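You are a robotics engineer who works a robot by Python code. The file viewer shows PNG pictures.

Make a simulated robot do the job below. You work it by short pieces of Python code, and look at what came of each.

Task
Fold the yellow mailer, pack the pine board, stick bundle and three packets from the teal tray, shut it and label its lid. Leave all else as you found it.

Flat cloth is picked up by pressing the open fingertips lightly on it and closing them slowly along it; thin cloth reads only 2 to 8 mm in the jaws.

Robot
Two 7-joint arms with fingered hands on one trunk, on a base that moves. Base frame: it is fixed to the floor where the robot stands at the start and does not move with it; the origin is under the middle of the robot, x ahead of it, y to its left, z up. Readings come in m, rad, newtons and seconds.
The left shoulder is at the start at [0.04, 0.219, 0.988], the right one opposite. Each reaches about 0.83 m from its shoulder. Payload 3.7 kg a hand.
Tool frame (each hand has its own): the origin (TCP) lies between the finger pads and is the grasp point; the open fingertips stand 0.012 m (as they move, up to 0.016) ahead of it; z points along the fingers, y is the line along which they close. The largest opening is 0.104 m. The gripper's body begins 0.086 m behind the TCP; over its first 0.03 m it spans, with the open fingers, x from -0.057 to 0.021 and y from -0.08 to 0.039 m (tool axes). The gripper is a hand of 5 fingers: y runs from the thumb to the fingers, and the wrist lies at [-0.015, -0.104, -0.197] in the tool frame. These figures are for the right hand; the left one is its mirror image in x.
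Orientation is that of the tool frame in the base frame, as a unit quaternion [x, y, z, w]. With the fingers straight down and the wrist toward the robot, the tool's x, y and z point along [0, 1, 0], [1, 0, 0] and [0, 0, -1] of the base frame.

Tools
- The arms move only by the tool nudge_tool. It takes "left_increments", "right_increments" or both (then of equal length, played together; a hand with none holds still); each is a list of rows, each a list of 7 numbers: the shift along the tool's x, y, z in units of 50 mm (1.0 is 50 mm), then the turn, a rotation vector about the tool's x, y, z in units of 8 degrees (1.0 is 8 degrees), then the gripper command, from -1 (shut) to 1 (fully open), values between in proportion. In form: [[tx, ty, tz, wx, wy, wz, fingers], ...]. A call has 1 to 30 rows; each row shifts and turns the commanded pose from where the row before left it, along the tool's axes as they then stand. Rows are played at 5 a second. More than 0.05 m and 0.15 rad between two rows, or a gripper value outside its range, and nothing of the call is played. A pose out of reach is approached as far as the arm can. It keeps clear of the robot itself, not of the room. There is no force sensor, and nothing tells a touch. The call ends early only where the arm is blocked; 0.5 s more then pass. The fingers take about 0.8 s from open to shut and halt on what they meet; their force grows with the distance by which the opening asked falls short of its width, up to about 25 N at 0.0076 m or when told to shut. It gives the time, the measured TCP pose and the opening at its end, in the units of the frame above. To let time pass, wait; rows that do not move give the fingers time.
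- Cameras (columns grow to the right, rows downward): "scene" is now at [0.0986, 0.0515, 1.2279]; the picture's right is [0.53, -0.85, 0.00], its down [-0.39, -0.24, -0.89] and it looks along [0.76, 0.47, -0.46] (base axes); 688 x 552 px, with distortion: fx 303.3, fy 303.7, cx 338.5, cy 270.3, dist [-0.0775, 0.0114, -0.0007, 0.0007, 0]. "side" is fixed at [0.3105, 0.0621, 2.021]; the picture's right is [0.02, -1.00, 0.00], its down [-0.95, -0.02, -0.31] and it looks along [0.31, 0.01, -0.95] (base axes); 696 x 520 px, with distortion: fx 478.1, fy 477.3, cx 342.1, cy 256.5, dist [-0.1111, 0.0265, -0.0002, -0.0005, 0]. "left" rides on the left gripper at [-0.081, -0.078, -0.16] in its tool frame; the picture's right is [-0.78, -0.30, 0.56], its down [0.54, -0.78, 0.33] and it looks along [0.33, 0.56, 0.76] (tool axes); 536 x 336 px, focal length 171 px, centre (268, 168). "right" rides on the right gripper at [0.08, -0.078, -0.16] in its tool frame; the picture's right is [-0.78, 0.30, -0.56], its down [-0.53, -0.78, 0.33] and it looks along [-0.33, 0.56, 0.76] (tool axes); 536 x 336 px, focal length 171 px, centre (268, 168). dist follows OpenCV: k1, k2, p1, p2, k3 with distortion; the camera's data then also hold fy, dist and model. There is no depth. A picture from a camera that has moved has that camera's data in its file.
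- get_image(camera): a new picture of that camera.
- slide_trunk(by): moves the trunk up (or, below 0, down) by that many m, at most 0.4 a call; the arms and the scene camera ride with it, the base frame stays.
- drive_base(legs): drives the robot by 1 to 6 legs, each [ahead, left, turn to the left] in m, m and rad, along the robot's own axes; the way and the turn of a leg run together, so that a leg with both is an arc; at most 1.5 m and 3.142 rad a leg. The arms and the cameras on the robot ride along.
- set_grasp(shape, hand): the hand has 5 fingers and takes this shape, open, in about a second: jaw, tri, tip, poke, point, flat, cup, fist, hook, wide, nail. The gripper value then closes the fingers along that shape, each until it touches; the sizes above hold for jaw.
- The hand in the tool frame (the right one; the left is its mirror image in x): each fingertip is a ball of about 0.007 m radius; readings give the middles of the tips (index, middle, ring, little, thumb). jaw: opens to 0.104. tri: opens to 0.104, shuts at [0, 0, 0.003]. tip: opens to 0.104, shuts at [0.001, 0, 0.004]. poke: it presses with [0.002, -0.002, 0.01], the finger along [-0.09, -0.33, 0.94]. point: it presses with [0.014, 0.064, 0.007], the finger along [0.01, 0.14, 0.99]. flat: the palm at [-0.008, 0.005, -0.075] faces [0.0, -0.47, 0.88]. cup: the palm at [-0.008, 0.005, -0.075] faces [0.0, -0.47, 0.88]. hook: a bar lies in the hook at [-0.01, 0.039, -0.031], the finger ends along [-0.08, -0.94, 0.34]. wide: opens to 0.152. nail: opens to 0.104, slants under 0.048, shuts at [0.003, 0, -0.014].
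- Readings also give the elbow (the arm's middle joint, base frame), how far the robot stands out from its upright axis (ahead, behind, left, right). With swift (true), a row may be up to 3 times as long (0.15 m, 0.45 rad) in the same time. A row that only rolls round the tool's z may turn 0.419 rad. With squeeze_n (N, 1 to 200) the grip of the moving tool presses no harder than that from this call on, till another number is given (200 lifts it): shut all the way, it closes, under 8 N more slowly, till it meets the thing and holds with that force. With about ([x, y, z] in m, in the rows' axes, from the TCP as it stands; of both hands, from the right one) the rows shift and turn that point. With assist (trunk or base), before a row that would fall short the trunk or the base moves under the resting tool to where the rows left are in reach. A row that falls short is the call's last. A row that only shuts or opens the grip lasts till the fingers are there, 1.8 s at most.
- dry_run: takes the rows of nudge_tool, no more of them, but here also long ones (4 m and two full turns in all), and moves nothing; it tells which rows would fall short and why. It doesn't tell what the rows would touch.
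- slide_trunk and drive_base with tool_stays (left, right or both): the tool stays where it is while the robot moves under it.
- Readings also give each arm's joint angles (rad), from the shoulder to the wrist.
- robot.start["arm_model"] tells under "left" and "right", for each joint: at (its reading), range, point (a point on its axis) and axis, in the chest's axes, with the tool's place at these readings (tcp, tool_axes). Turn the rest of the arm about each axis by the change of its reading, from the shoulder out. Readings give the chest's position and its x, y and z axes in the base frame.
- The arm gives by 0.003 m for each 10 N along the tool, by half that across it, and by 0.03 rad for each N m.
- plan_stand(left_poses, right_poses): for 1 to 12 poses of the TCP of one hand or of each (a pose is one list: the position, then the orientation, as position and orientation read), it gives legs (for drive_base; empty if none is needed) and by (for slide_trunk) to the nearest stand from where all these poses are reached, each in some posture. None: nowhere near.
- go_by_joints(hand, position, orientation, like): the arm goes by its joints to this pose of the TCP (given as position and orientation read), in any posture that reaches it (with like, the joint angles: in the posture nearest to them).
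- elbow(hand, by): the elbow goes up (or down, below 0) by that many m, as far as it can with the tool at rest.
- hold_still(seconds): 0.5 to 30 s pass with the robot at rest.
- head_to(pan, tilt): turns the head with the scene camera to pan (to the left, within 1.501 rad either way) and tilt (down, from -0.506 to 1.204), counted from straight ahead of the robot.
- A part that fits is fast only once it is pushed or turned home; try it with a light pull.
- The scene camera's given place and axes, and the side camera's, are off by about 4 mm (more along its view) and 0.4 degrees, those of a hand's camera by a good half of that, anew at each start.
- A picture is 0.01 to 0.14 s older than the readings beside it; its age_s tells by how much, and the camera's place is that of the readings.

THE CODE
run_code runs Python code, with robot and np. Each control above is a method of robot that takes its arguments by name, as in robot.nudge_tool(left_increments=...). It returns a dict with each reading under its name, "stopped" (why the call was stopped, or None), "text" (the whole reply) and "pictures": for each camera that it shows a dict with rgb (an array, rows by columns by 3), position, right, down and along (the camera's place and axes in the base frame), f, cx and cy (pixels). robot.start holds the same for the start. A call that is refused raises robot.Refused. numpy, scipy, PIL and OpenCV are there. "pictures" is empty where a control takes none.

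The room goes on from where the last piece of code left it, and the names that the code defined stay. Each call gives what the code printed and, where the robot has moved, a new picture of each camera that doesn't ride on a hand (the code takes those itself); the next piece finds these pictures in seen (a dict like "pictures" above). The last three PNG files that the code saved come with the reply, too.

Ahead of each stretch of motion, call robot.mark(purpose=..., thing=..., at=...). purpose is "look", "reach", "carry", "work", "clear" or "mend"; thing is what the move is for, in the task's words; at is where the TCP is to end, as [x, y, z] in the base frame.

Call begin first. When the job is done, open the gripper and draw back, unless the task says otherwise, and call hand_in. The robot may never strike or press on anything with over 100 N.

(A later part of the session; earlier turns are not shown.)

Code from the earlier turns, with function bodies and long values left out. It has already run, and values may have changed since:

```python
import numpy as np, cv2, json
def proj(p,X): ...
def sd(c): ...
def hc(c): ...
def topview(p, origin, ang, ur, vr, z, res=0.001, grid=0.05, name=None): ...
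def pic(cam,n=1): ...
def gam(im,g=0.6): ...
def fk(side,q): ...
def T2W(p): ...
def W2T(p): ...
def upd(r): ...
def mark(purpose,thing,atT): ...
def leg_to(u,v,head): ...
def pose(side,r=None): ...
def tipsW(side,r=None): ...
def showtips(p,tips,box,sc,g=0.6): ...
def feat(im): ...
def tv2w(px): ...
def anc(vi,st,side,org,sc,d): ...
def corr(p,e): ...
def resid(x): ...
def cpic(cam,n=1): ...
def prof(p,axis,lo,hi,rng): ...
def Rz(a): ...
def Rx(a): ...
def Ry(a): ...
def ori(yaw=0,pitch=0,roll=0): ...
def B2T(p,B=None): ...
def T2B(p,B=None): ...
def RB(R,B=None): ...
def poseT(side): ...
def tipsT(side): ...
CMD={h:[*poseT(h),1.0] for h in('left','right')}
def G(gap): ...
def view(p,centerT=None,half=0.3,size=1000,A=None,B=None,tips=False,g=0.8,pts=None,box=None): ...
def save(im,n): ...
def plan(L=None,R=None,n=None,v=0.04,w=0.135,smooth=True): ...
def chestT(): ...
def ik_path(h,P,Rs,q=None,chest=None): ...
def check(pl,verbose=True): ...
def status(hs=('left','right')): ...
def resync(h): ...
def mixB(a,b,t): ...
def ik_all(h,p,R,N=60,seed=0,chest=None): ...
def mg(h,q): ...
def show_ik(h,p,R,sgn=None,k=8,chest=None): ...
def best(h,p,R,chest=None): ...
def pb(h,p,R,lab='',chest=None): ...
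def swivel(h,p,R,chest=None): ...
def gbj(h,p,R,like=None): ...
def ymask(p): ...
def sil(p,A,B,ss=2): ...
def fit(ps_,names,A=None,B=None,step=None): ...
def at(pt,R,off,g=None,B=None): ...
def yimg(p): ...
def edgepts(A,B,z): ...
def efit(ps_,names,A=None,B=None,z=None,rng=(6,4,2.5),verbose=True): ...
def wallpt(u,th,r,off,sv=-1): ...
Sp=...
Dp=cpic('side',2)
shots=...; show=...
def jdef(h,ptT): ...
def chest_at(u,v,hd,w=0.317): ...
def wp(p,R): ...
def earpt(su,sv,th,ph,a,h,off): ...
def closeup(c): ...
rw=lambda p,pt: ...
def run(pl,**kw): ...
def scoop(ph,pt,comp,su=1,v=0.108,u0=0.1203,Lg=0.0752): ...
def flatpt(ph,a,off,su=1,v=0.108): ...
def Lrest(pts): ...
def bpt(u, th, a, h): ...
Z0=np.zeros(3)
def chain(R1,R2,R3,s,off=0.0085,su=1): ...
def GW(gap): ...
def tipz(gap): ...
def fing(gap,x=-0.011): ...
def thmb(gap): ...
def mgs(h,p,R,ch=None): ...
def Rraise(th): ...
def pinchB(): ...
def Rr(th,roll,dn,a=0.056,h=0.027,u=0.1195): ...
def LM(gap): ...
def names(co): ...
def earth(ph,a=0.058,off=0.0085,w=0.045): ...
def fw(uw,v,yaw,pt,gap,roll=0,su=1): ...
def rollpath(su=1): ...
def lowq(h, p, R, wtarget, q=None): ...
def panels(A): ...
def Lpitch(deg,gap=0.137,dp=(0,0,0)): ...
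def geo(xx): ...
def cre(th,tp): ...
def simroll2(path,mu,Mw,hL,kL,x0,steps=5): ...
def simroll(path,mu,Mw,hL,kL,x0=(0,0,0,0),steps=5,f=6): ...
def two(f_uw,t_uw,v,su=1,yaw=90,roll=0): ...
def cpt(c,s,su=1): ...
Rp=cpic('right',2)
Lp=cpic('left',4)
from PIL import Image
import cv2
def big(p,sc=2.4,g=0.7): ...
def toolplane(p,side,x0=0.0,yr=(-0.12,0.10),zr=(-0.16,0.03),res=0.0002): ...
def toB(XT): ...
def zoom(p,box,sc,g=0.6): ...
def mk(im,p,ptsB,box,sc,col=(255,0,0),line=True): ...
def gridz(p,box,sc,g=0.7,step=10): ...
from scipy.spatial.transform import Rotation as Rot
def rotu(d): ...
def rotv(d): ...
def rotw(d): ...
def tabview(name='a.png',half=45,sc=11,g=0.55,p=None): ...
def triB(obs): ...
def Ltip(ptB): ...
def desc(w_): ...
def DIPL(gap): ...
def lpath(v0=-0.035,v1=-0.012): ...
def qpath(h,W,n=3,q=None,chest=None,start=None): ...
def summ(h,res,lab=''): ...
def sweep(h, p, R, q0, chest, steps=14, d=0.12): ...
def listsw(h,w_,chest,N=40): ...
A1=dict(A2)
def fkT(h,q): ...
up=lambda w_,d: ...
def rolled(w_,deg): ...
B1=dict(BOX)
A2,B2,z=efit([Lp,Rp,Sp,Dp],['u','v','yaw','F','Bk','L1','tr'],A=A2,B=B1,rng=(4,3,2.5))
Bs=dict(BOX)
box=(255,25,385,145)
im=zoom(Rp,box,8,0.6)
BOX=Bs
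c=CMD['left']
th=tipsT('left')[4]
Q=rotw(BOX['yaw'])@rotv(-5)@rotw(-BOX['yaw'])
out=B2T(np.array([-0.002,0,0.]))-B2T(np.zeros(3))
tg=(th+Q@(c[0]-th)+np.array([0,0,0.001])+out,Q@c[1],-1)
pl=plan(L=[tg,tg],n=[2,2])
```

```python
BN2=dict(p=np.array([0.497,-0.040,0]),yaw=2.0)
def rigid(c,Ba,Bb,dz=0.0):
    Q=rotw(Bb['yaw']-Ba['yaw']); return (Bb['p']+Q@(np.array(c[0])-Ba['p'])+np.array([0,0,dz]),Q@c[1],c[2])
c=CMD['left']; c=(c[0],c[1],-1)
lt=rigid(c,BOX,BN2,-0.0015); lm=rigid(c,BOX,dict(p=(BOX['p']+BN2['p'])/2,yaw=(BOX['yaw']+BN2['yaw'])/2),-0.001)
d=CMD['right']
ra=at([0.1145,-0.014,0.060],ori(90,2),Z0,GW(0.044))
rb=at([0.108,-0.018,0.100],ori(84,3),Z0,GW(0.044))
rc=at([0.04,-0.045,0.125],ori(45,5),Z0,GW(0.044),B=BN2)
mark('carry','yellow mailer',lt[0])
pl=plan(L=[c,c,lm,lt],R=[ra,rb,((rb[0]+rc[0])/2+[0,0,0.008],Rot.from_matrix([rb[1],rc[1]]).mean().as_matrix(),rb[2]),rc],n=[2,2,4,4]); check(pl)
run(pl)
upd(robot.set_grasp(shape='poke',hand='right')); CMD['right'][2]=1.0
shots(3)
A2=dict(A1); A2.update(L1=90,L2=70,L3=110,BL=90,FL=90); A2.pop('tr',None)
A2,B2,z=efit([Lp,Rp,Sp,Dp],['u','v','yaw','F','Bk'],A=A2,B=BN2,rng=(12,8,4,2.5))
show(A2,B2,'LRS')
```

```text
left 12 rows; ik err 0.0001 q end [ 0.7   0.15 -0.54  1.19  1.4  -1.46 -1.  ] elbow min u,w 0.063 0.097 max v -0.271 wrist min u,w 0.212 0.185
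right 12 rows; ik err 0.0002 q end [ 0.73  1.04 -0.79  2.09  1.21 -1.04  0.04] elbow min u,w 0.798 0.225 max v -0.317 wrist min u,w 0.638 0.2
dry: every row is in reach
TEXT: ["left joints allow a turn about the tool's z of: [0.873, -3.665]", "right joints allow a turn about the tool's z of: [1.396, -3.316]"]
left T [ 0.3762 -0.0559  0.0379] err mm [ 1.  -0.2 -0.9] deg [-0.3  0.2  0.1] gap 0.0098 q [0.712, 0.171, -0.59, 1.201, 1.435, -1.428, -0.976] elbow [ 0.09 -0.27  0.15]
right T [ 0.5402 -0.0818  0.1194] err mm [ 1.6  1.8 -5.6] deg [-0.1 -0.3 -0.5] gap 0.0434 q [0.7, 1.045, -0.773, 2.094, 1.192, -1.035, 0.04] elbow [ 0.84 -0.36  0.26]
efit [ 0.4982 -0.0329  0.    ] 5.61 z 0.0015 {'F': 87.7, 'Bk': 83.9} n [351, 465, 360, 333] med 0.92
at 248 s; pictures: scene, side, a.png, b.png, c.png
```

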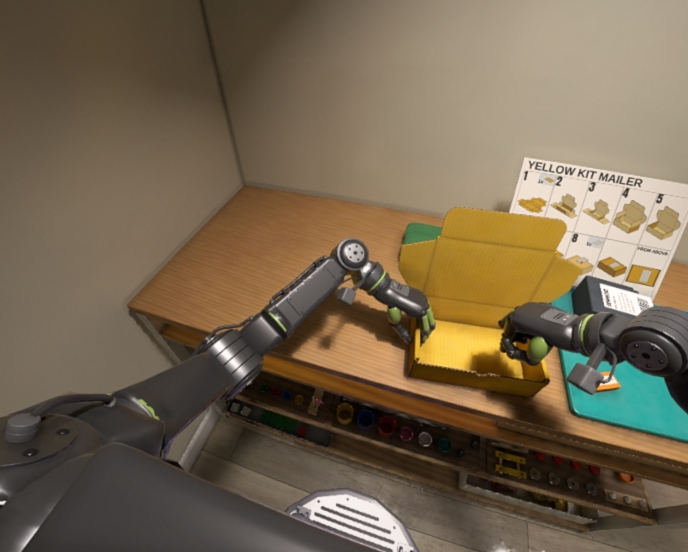

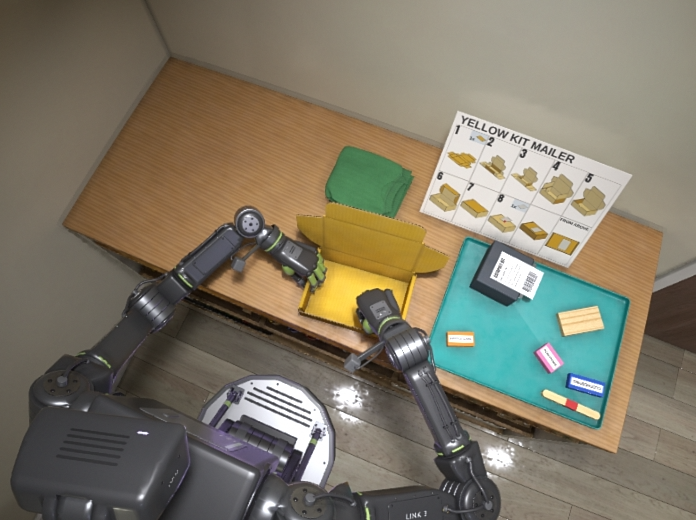

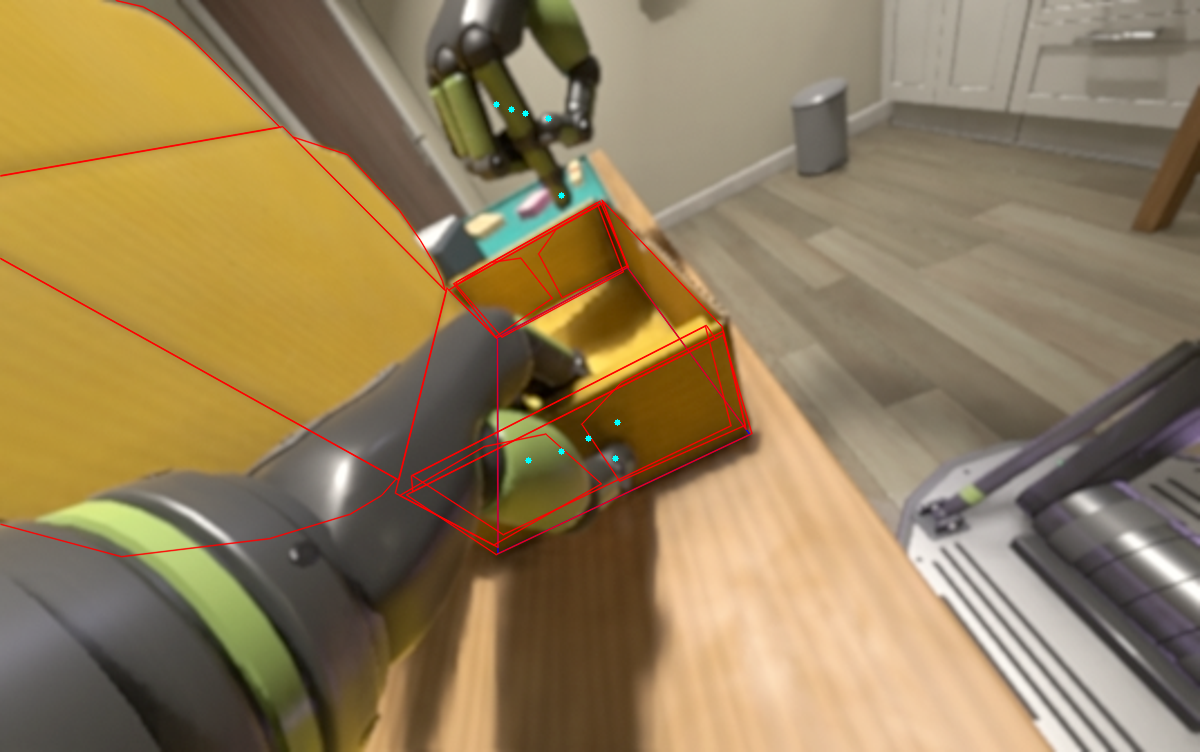

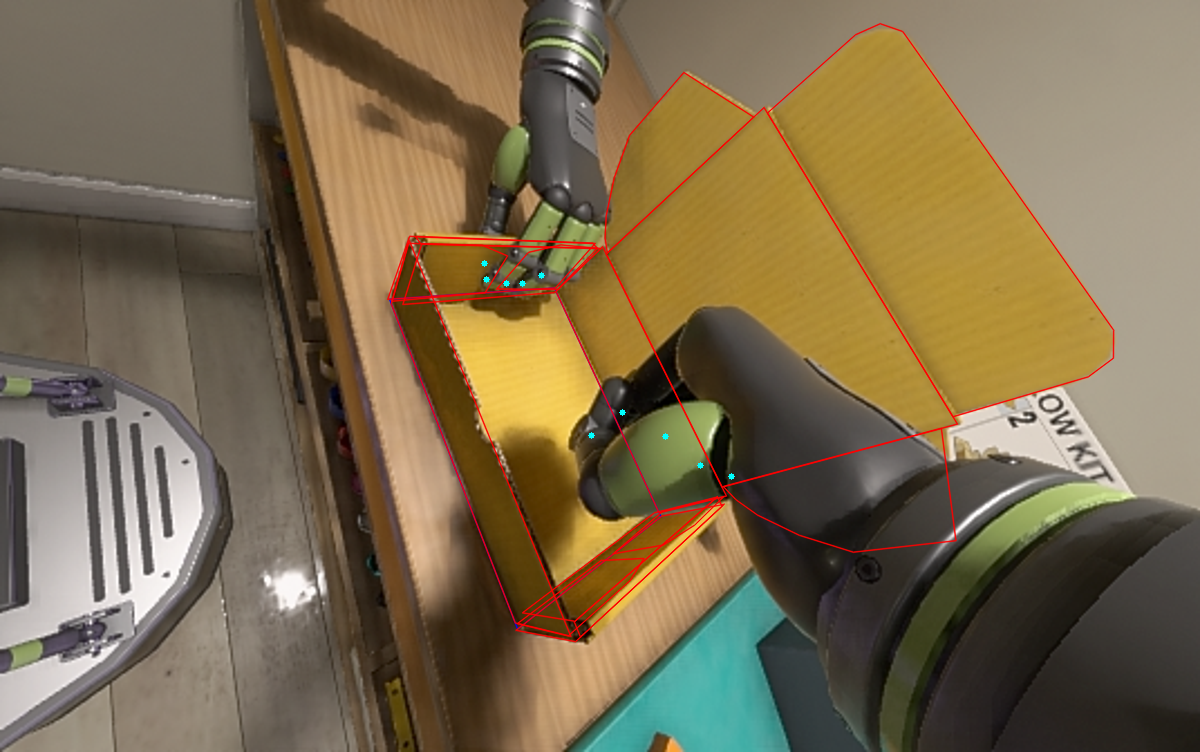

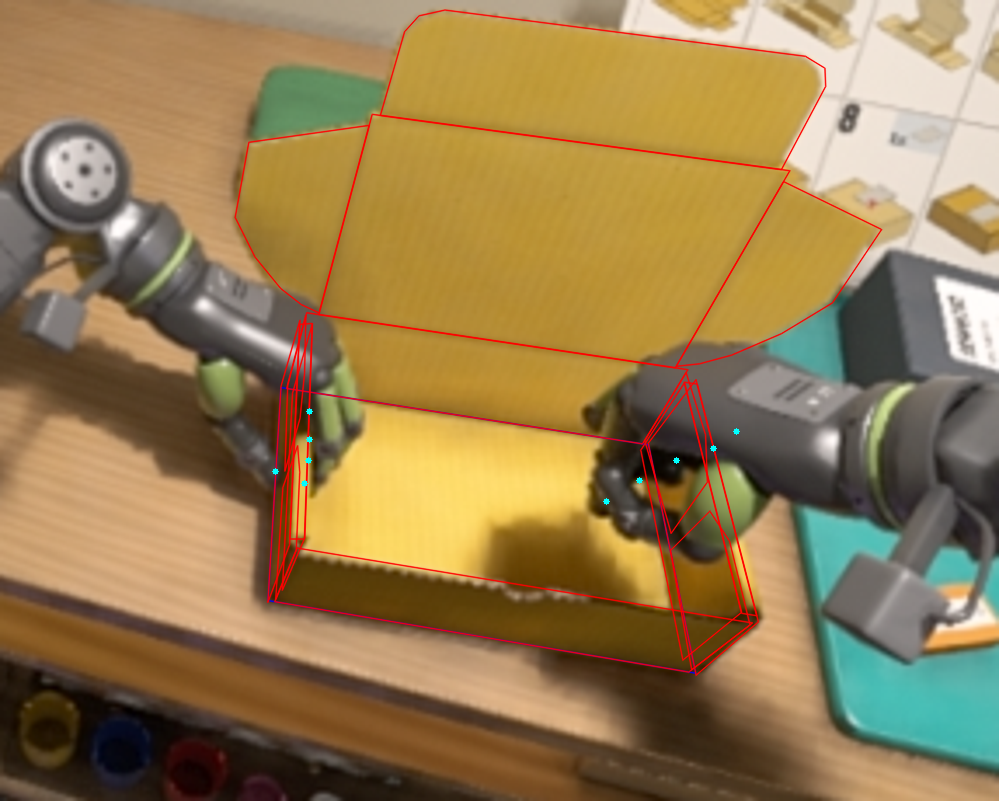

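```python
A3=dict(A2); A3['tl']=0.5
A3,B3,z=efit([Lp,Rp,Sp,Dp],['u','v','yaw','F','Bk','tl','R1','L1'],A=A3,B=B2,rng=(6,4,2.5))
BOX=dict(B3); B1=dict(B3); A1=dict(A3)
P,R=poseT('right'); PKR=((tipsT('right')-P)@R)[0]; print(PKR); print(T2B(tipsT('left')))
off=P-CMD['right'][0]; print(off)
tR=at([-0.1165,-0.063,0.096],ori(10,2),PKR,1.0); tR=(tR[0]-np.array([0,0,off[2]*0.7]),tR[1],1.0)
c=CMD['right']
mid=((c[0]+tR[0])/2+np.array([0,-0.012,0.008]),Rot.from_matrix([c[1],tR[1]]).mean().as_matrix(),1.0)
mark('reach','top of the left wall of the mailer',tR[0])
pl=plan(R=[mid,tR],n=[3,4]); check(pl)
run(pl)
shots(4)
print(T2B(tipsT('right'))[0]); print(T2B(tipsT('left')))
def around(p,ptB,half,sc,name,g=0.7):
    uv=np.array(proj(p,T2W(np.array([B2T(np.array(ptB,float))]))))[0]
    H,W_=p['rgb'].shape[:2]
    x0=int(min(max(uv[0]-half,0),W_-2*half)); y0=int(min(max(uv[1]-half,0),H-2*half))
    Image.fromarray(gridz(p,(x0,y0,x0+2*half,y0+2*half),sc,g=g,step=5)).save(name)
around(Lp,(-0.118,-0.068,0.08),25,20,'a.png'); around(Rp,(-0.118,-0.068,0.08),25,20,'b.png')
```

```text
efit [ 0.4975 -0.0328  0.    ] 5.62 z 0.0015 {'F': 87.6, 'Bk': 83.9, 'tl': -0.2, 'R1': 89.5, 'L1': 91.1} n [357, 475, 373, 340] med 0.9
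[0.0008 0.0053 0.0054]
[[-0.11127177 -0.02028756  0.04021998]
 [-0.10888698 -0.00163171  0.03669261]
 [-0.10833974  0.01452952  0.03602538]
 [-0.11039116  0.03085992  0.04351402]
 [-0.12862617 -0.01247649  0.03618735]]
[ 0.00174811  0.00176606 -0.0055    ]
right 7 rows; ik err 0.0002 q end [ 0.77  0.44 -1.05  2.2   0.39 -1.69  0.97] elbow min u,w 0.696 0.176 max v -0.269 wrist min u,w 0.435 0.299
dry: every row is in reach
TEXT: ["right joints allow a turn about the tool's z of: [0.524, -4.189]"]
right T [ 0.3907 -0.1101  0.0978] err mm [ 0.7  1.9 -7.3] deg [-0.2 -0.7 -0.4] gap 0.0 q [0.756, 0.443, -1.047, 2.187, 0.37, -1.684, 0.958] elbow [ 0.69 -0.28  0.17]
[-0.11597059 -0.06555631  0.09410947]
[[-0.11234787 -0.02043567  0.04090414]
 [-0.1098216  -0.00054705  0.03739261]
 [-0.10927436  0.01561418  0.03672538]
 [-0.11027279  0.0333758   0.04336976]
 [-0.12982036 -0.01112848  0.03575454]]
at 250 s; pictures: scene, side, a.png, b.png
```

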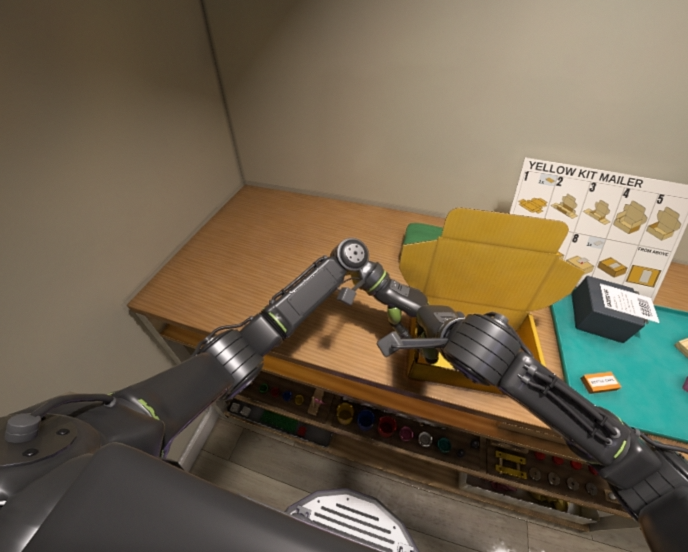

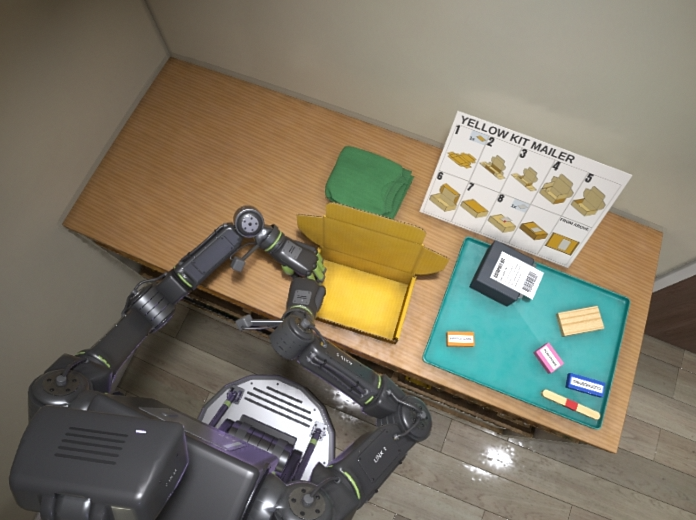

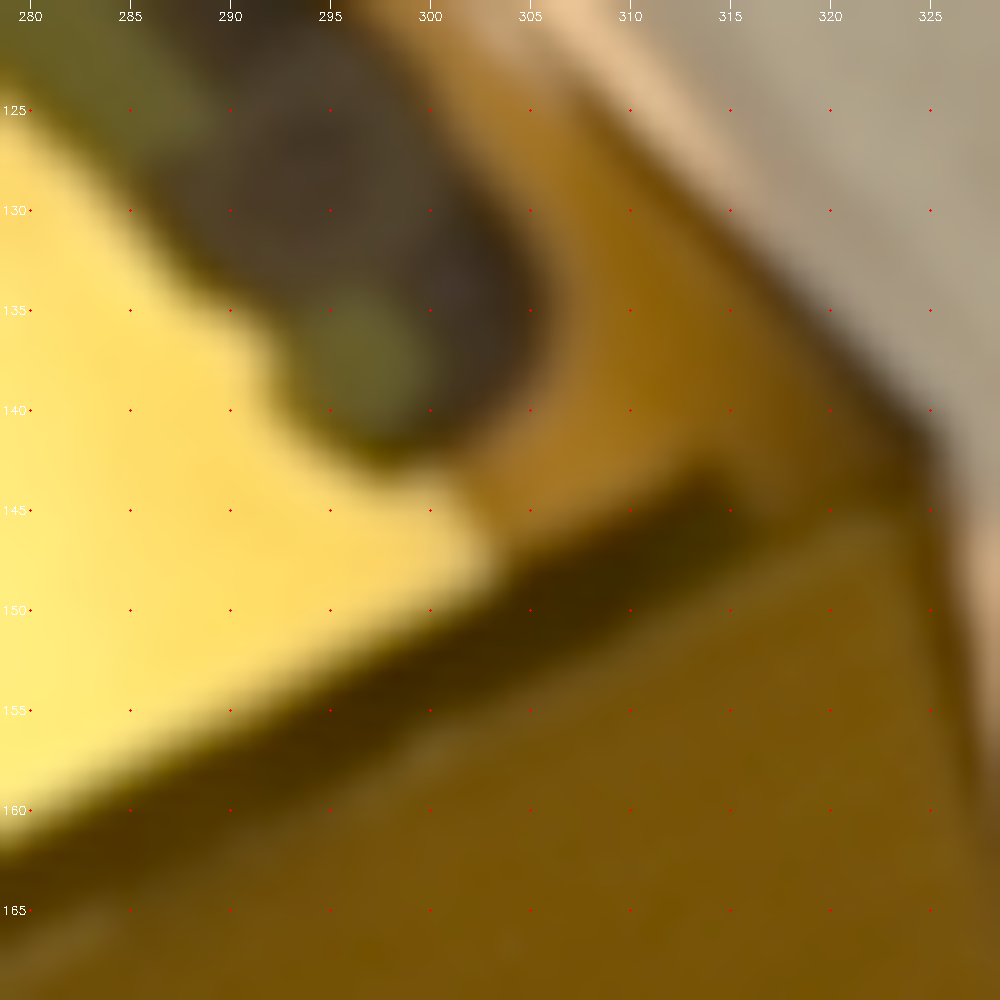

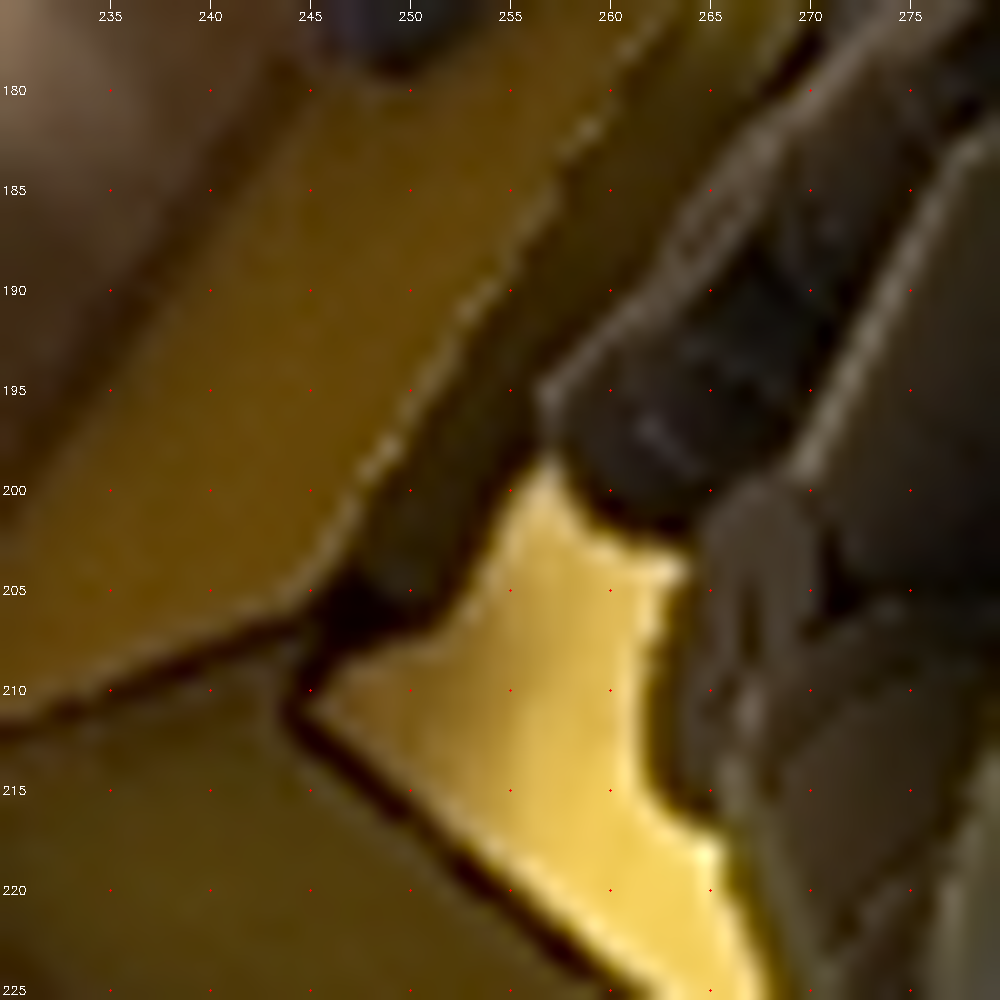

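```python
print('inner',triB([(Lp,(313.8,142.0)),(Rp,(251.6,207.2))]))
print('wall',triB([(Lp,(323.8,145.8)),(Rp,(243.8,205.8))]))
print('tip',triB([(Lp,(299.3,136.3)),(Rp,(262.2,197.2))]))
print('front wall corner',triB([(Lp,(325.6,141.5)),(Rp,(243.5,211.5))]))
```

```text
inner (array([-0.1187, -0.0765,  0.0792]), ([array([-0.3, -0.1]), array([-0.3,  0.1])],))
wall (array([-0.1278, -0.0811,  0.0777]), ([array([-1. , -0.4]), array([-0.9,  0.2])],))
tip (array([-0.1189, -0.0655,  0.093 ]), ([array([-0.6, -0.3]), array([-0.5,  0.2])],))
front wall corner (array([-0.1237, -0.0858,  0.0771]), ([array([-0.2, -0.1]), array([-0.1,  0. ])],))
at 250 s; pictures: none, as the robot has not moved
```

```python
mark('work','top of the left inner wall of the mailer',B2T(np.array([-0.117,-0.063,0.081])))
dB=lambda d: B2T(np.array(d,float))-B2T(np.zeros(3))
c=CMD['left']; d=CMD['right']
pl=plan(L=[(c[0]+dB([0,0,-0.004]),c[1],-1),(c[0]+dB([0,0,-0.007]),c[1],-1)],R=[(d[0]+dB([-0.0012,0.002,-0.009]),d[1],1.0),(d[0]+dB([-0.0008,0.001,-0.028]),d[1],1.0)],n=[2,5])
run(pl,squeeze_n=17)
shots(4)
print(T2B(tipsT('right'))[0]); print(T2B(tipsT('left')))
around(Lp,(-0.118,-0.068,0.08),25,20,'a.png'); around(Rp,(-0.118,-0.068,0.08),25,20,'b.png')
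```

```text
TEXT: ["left joints allow a turn about the tool's z of: [0.873, -2.443]", "right joints allow a turn about the tool's z of: [0.524, -4.014]"]
left T [ 0.3761 -0.0571  0.0336] err mm [ 0.8 -1.4  1.8] deg [-0.  -0.3  0.1] gap 0.0116 q [0.71, 0.168, -0.588, 1.182, 1.44, -1.422, -0.998] elbow [ 0.09 -0.27  0.15]
right T [ 0.3882 -0.1051  0.0858] err mm [-0.9  5.9  8.7] deg [ 1.3  0.3 -0.4] gap 0.0 q [0.724, 0.454, -1.059, 2.162, 0.321, -1.618, 0.956] elbow [ 0.7  -0.28  0.17]
[-0.11809165 -0.06409766  0.08435421]
[[-0.1118291  -0.02068153  0.03468628]
 [-0.10950561 -0.00278152  0.031031  ]
 [-0.10968266  0.01450084  0.03044913]
 [-0.10981913  0.03104088  0.03867279]
 [-0.12984295 -0.01321802  0.03098533]]
at 252 s; pictures: scene, side, a.png, b.png
```

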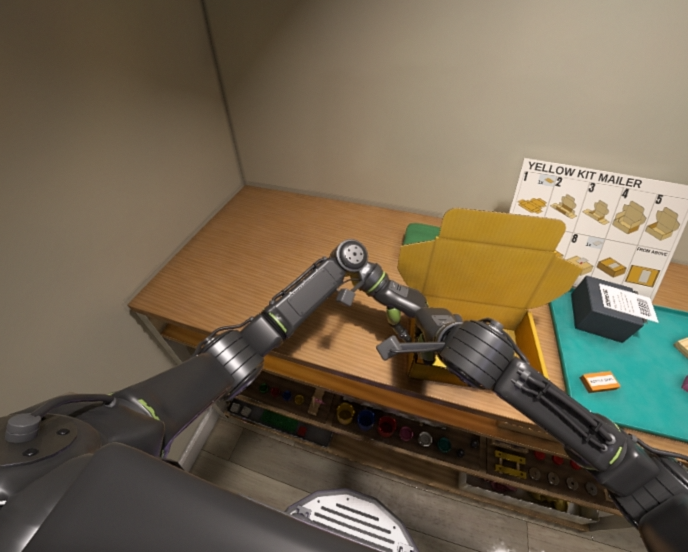

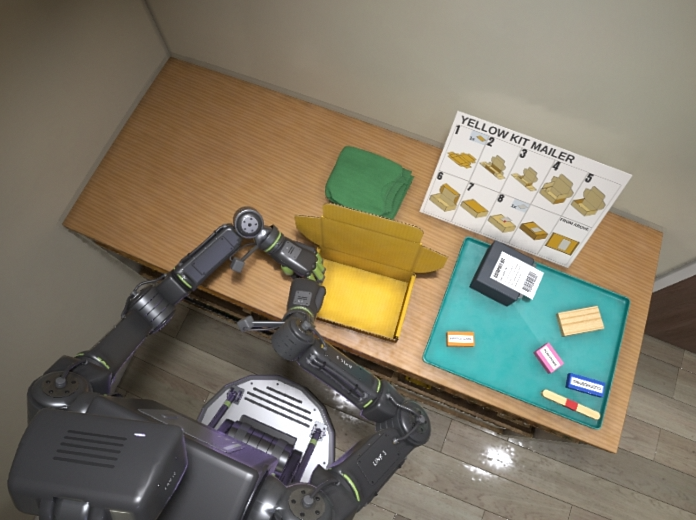

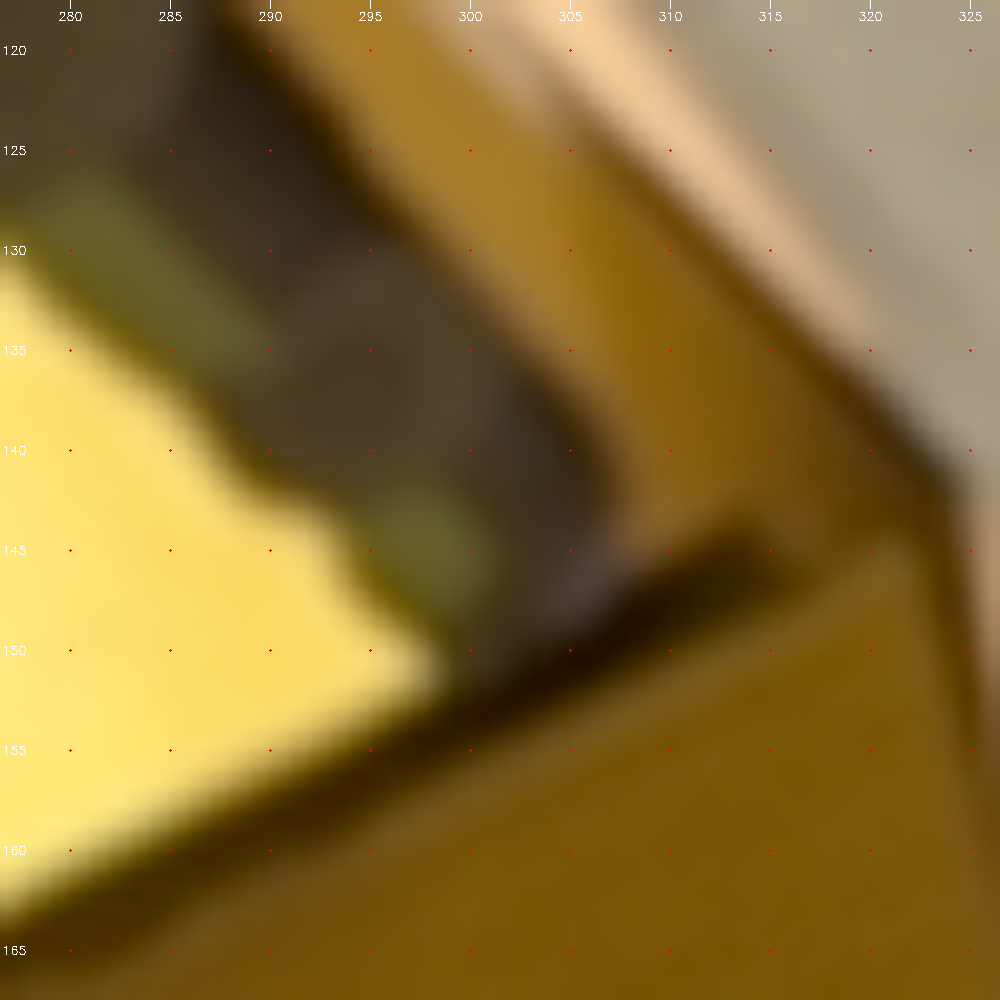

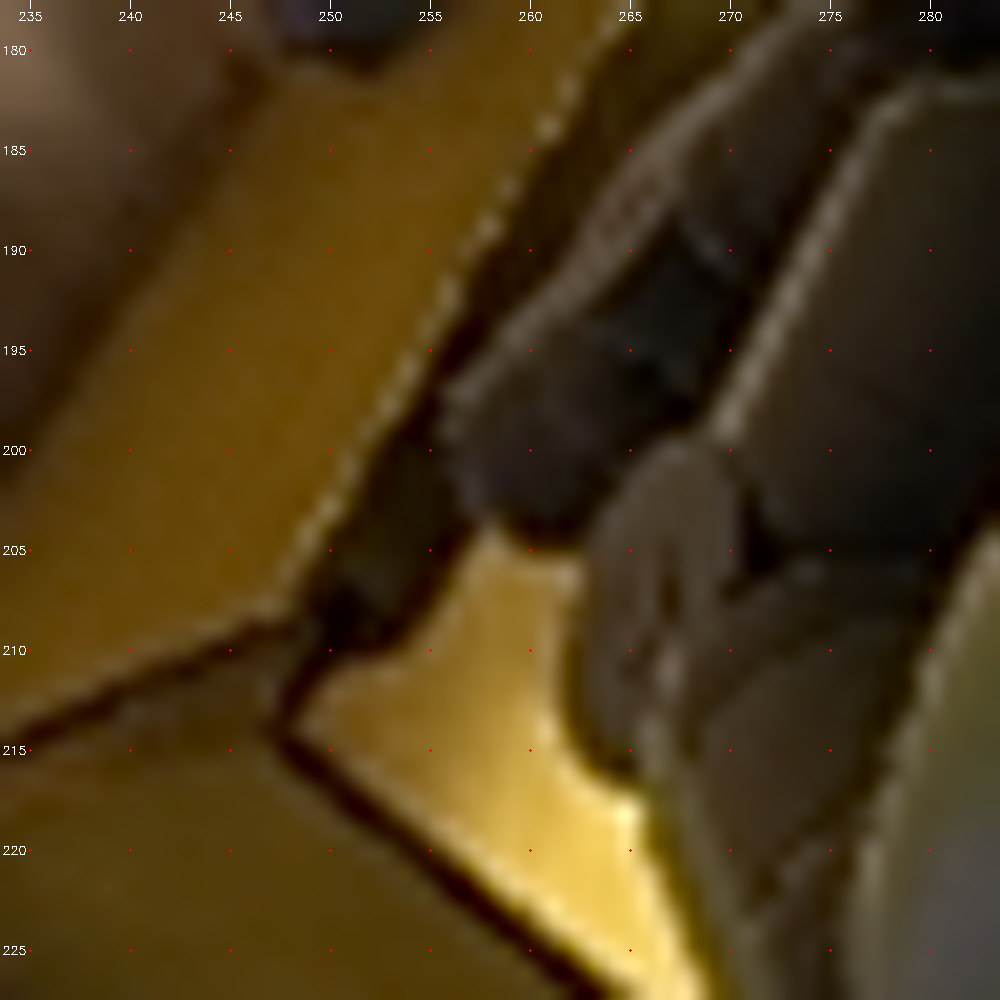

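```python
print('inner',triB([(Lp,(313.7,143.3)),(Rp,(253.2,210.3))])[0],'wall',triB([(Lp,(322.0,145.0)),(Rp,(246.8,207.8))])[0])
c=CMD['left']; d=CMD['right']
l1=(c[0]+dB([0,0,-0.004]),c[1],-1); r1=(d[0]+dB([0.0005,0,-0.004]),d[1],1.0)
l2=(c[0]+dB([0.003,0,0.004]),c[1],GW(0.030)); r2=(d[0]+dB([0.0005,0.001,0.024]),d[1],1.0)
pl=plan(L=[l1,l1,l2,l2],R=[r1,r1,r1,r2],n=[2,2,2,5])
for i in range(4,11): pl['left']['rows'][i][6]=GW(0.030)
run(pl,squeeze_n=200)
shots(4)
print(T2B(tipsT('right'))[0]); print(T2B(tipsT('left')))
A3,B3,z=efit([Lp,Rp,Sp,Dp],['u','v','yaw','F','Bk'],A=A1,B=B1,rng=(6,4,2.5))
around(Lp,(-0.118,-0.068,0.08),25,20,'a.png'); around(Rp,(-0.118,-0.068,0.08),25,20,'b.png')
save(view(Dp,B2T(np.array([-0.08,-0.0,0.05])),0.13,900,g=0.7),'c.png')
```

```text
inner [-0.1196 -0.0774  0.0763] wall [-0.1286 -0.0813  0.0778]
TEXT: ["left joints allow a turn about the tool's z of: [0.873, -1.92]", "right joints allow a turn about the tool's z of: [0.524, -4.014]"]
left T [ 0.3783 -0.0557  0.0344] err mm [ 0.1 -0.3 -1.4] deg [-0.1  0.  -0.1] gap 0.0318 q [0.71, 0.164, -0.592, 1.189, 1.431, -1.419, -0.988] elbow [ 0.09 -0.27  0.16]
right T [ 0.3897 -0.1082  0.0921] err mm [ 0.3  1.8 -9. ] deg [-0.2 -0.6 -0.4] gap 0.0 q [0.744, 0.44, -1.042, 2.173, 0.361, -1.672, 0.946] elbow [ 0.69 -0.28  0.17]
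[-0.11658586 -0.06337304  0.08892148]
[[-0.09983207 -0.0181381   0.0392289 ]
 [-0.09819024 -0.00172006  0.03596816]
 [-0.09775303  0.01444171  0.03446619]
 [-0.09616245  0.03245017  0.04267141]
 [-0.14202323 -0.01086828  0.02416651]]
efit [ 0.4954 -0.0331  0.    ] 5.44 z 0.0015 {'F': 86.0, 'Bk': 85.4} n [278, 329, 335, 353] med 0.75
at 255 s; pictures: scene, side, a.png, b.png, c.png
```

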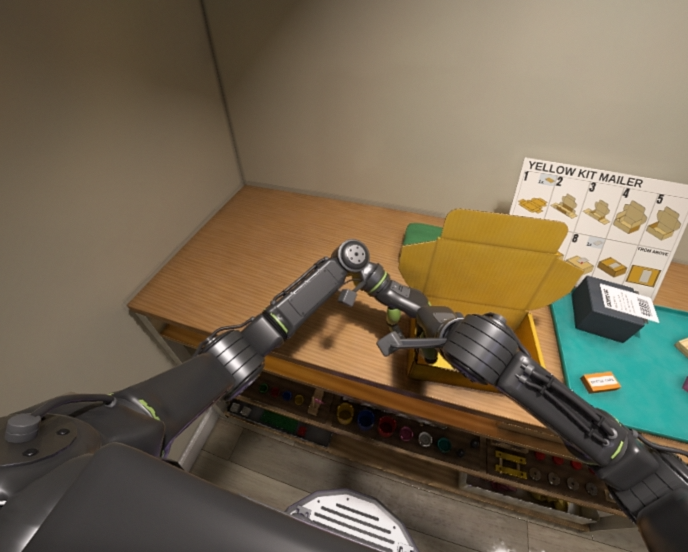

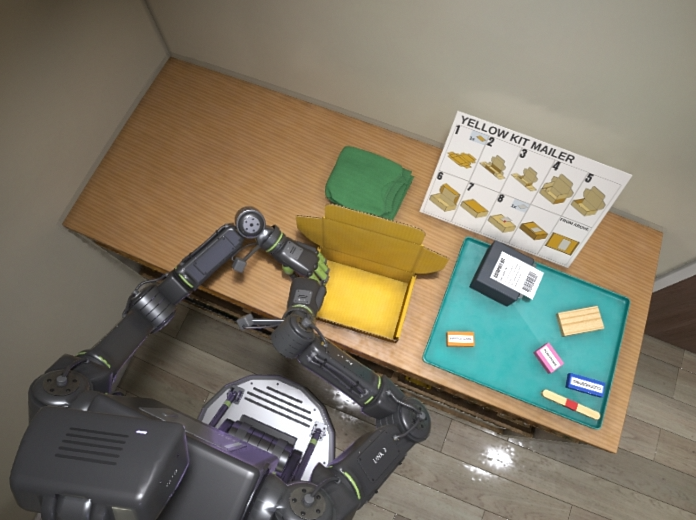

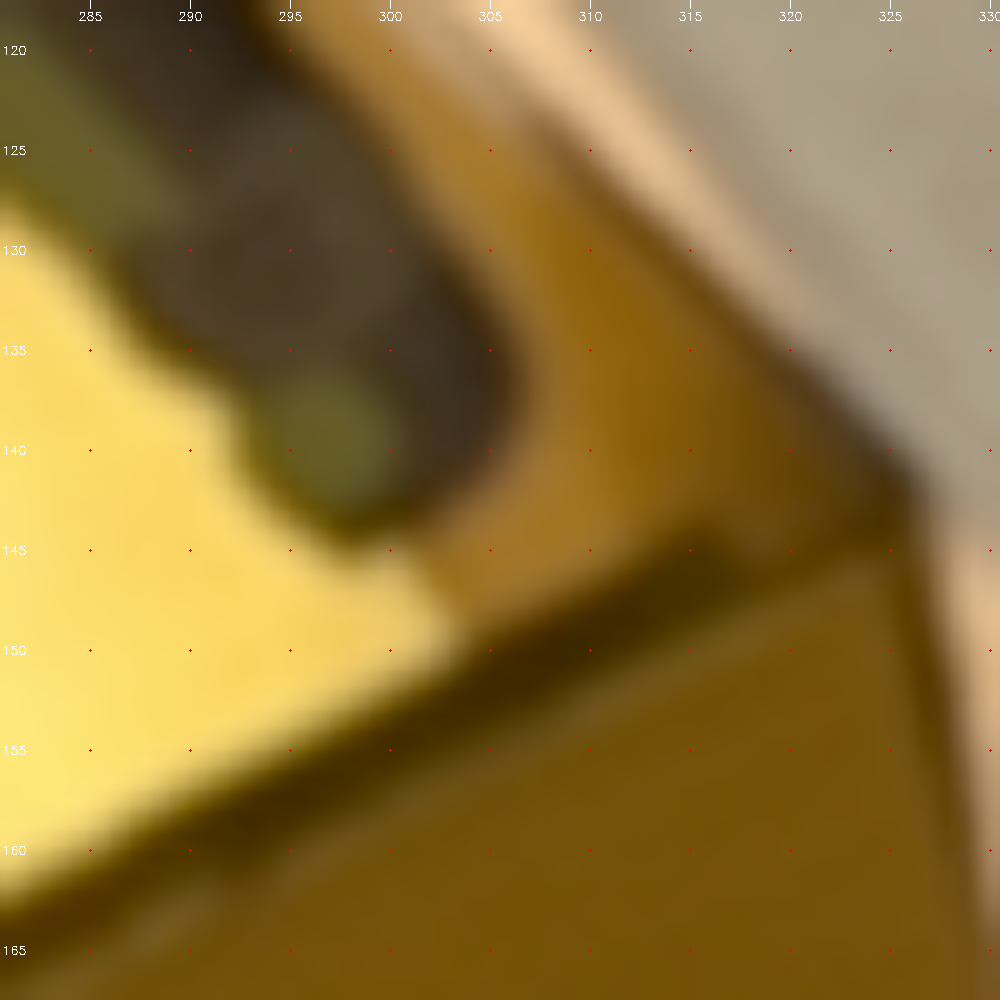

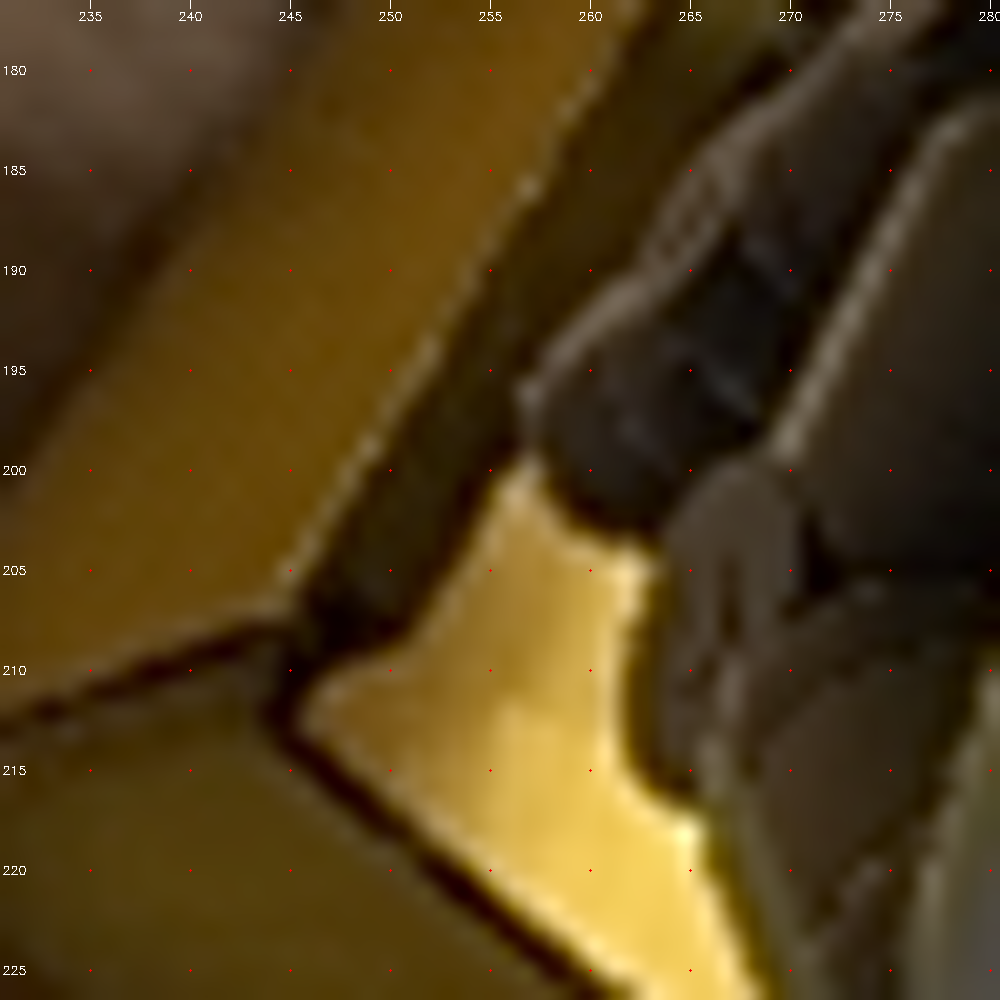

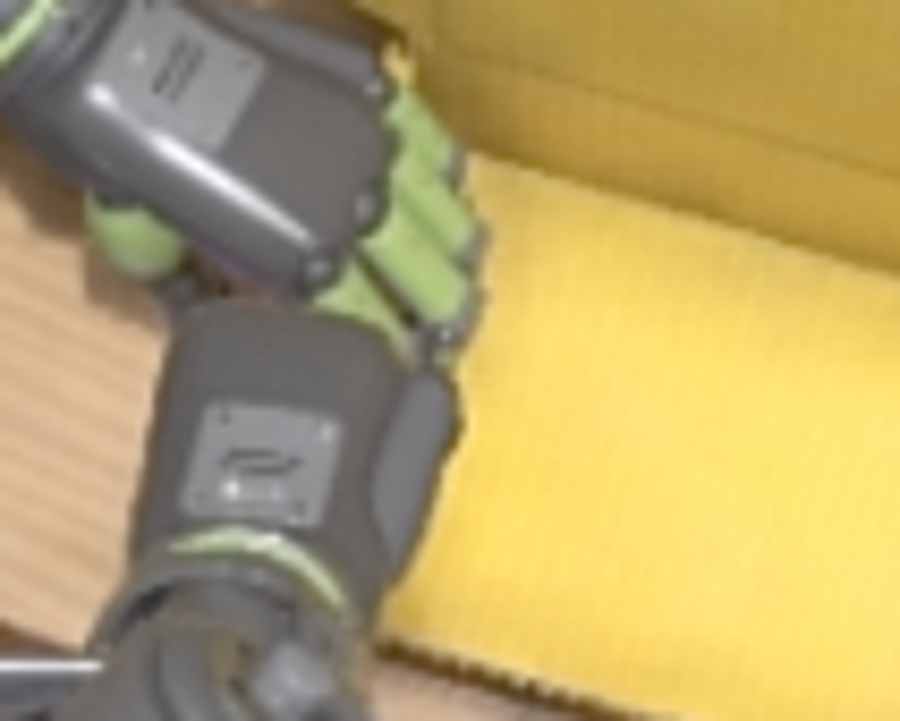

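```python
BOX=dict(B3); B1=dict(B3); A1=dict(A3); A1.update(L2=88,L3=93,R2=88,R3=93,R1=90,L1=90,tl=0)
Dq=cpic('side',10)
def rect(p,ur,vr,w,res,name=None,g=0.8,grid=0.02):
    us=np.arange(ur[0],ur[1],res); vs=np.arange(vr[1],vr[0],-res)
    U,V=np.meshgrid(us,vs); X=np.stack([U.ravel(),V.ravel(),np.full(U.size,w)],1)
    uv=np.array(proj(p,np.array(T2W(X))),dtype=np.float32).reshape(len(vs),len(us),2)
    im=(255*(p['rgb'].astype(float)/255)**g).astype(np.uint8)
    out=cv2.remap(im,uv[...,0],uv[...,1],cv2.INTER_CUBIC)
    for u in np.arange(np.ceil(ur[0]/grid)*grid,ur[1],grid):
        c_=int(round((u-ur[0])/res)); cv2.putText(out,'%.2f'%u,(c_-14,12),0,0.38,(255,255,255),1)
        for v in np.arange(np.ceil(vr[0]/grid)*grid,vr[1],grid):
            cv2.circle(out,(c_,int(round((vr[1]-v)/res))),1,(255,0,0),-1)
    for v in np.arange(np.ceil(vr[0]/grid)*grid,vr[1],grid):
        cv2.putText(out,'%.2f'%v,(1,int(round((vr[1]-v)/res))+4),0,0.38,(255,255,255),1)
    if name: Image.fromarray(out).save(name)
    return out
rect(Dq,(0.66,1.22),(-0.16,0.30),0.02,0.0005,'a.png');
rect(Dq,(0.92,1.20),(-0.13,0.21),0.02,0.0003,'b.png');
```

```text
at 255 s; pictures: a.png, b.png
```

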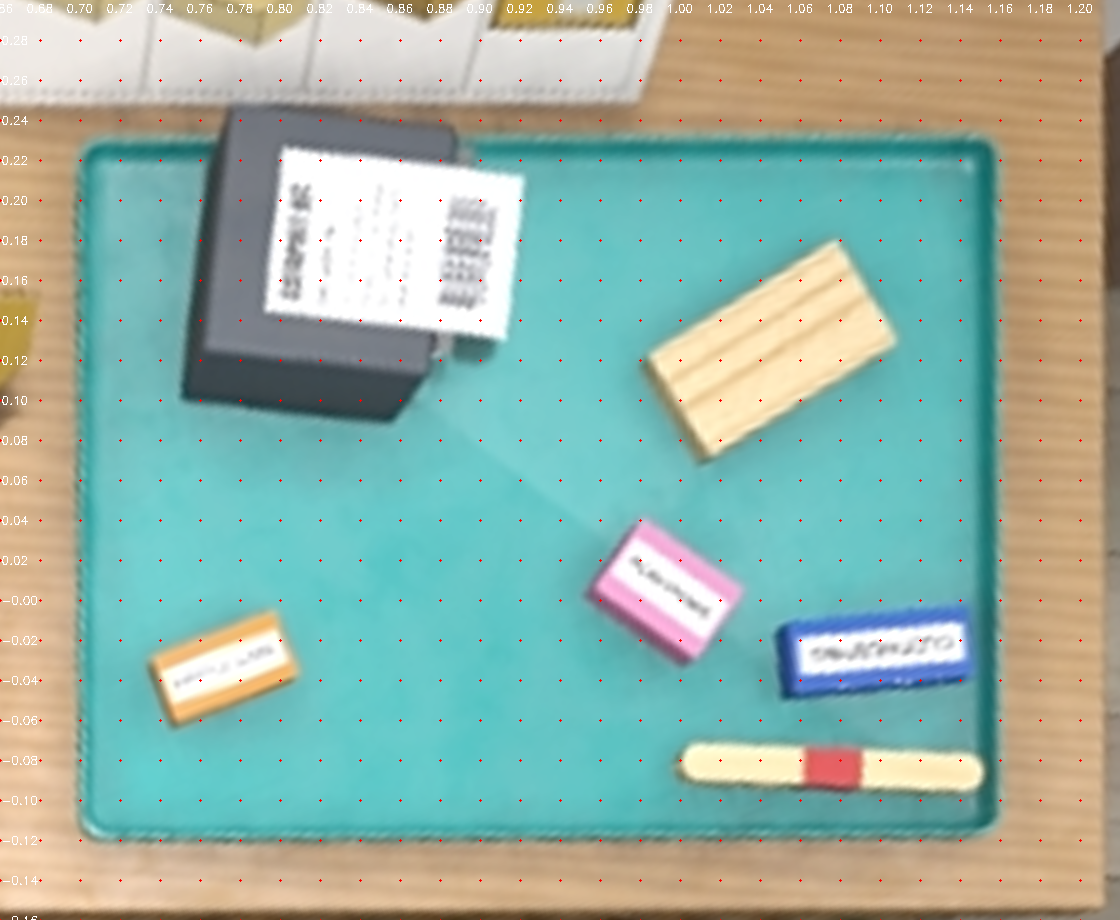

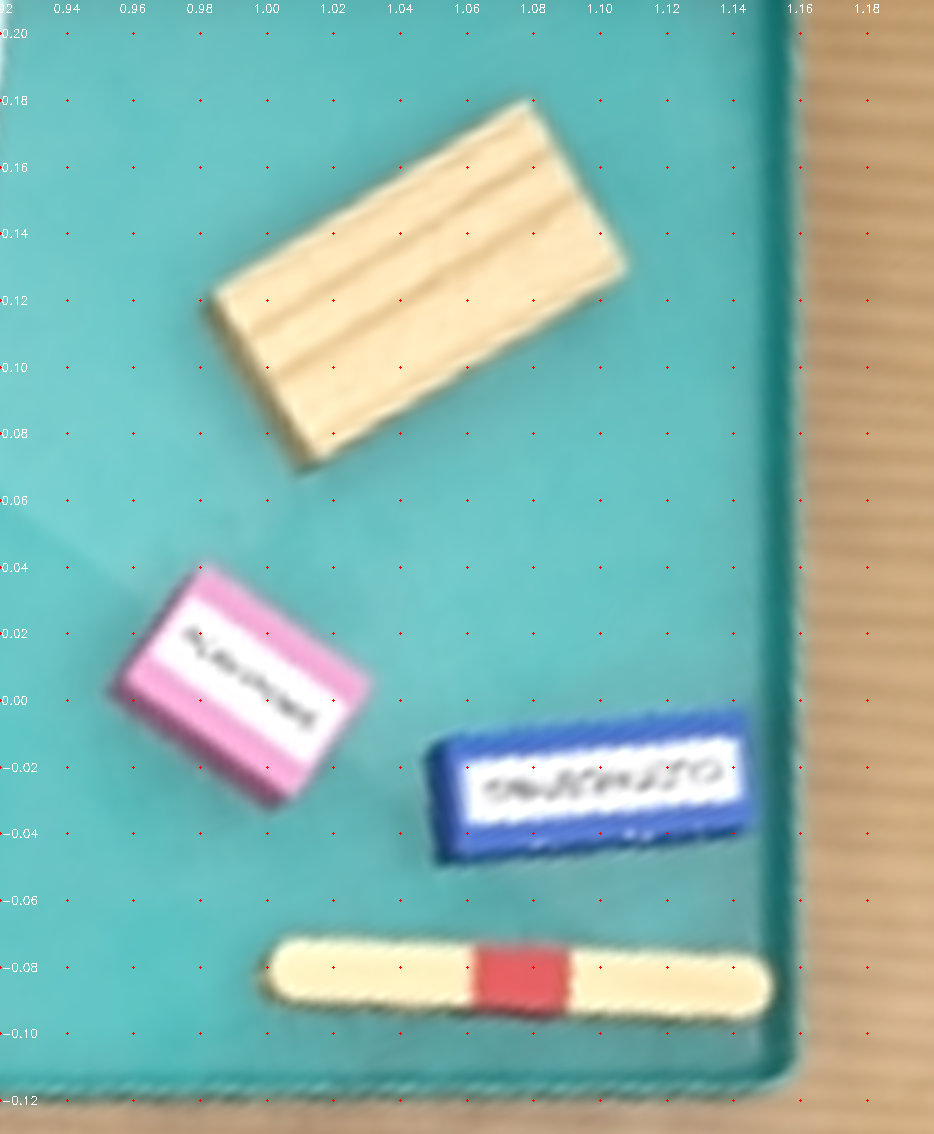

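```python
P,R=poseT('right'); CMD['right'][0]=P+np.array([0,0,0.0015]); CMD['right'][1]=Rot.from_rotvec(np.radians([-0.2,0.0,0.1])).as_matrix()@R
mark('reach','blue packet',np.array([1.10,-0.024,0.02]))
W=[(np.array([0.43,-0.112,0.118]),ori(22,2),1.0),(np.array([0.58,-0.085,0.135]),ori(30,2),1.0)]
pl=plan(R=W,n=[2,4]); check(pl); run(pl)
shots(4)
A3,B3,z=efit([Lp,Rp,Sp,Dp],['u','v','yaw','F','Bk'],A=A1,B=B1,rng=(6,4,2.5)); BOX=dict(B3); B1=dict(B3); A1=dict(A3)
around(Rp,(-0.115,-0.02,0.02),40,12,'a.png',g=0.6)
save(view(Dp,B2T(np.array([-0.08,-0.0,0.05])),0.13,900,g=0.7),'b.png')
```

```text
right 6 rows; ik err 0.0002 q end [ 0.65  1.1  -0.67  2.17  1.05 -1.16  0.36] elbow min u,w 0.693 0.17 max v -0.275 wrist min u,w 0.432 0.288
dry: every row is in reach
TEXT: ["right joints allow a turn about the tool's z of: [2.269, -3.491]"]
right T [ 0.5794 -0.0863  0.1373] err mm [-0.6 -1.3  2.3] deg [ 0.3 -0.  -0.3] gap 0.0 q [0.658, 1.119, -0.682, 2.189, 1.045, -1.152, 0.38] elbow [ 0.85 -0.38  0.27]
efit [ 0.4956 -0.034   0.    ] 5.2 z 0.0015 {'F': 88.0, 'Bk': 84.9} n [355, 374, 437, 313] med 0.77
at 258 s; pictures: scene, side, a.png, b.png
```

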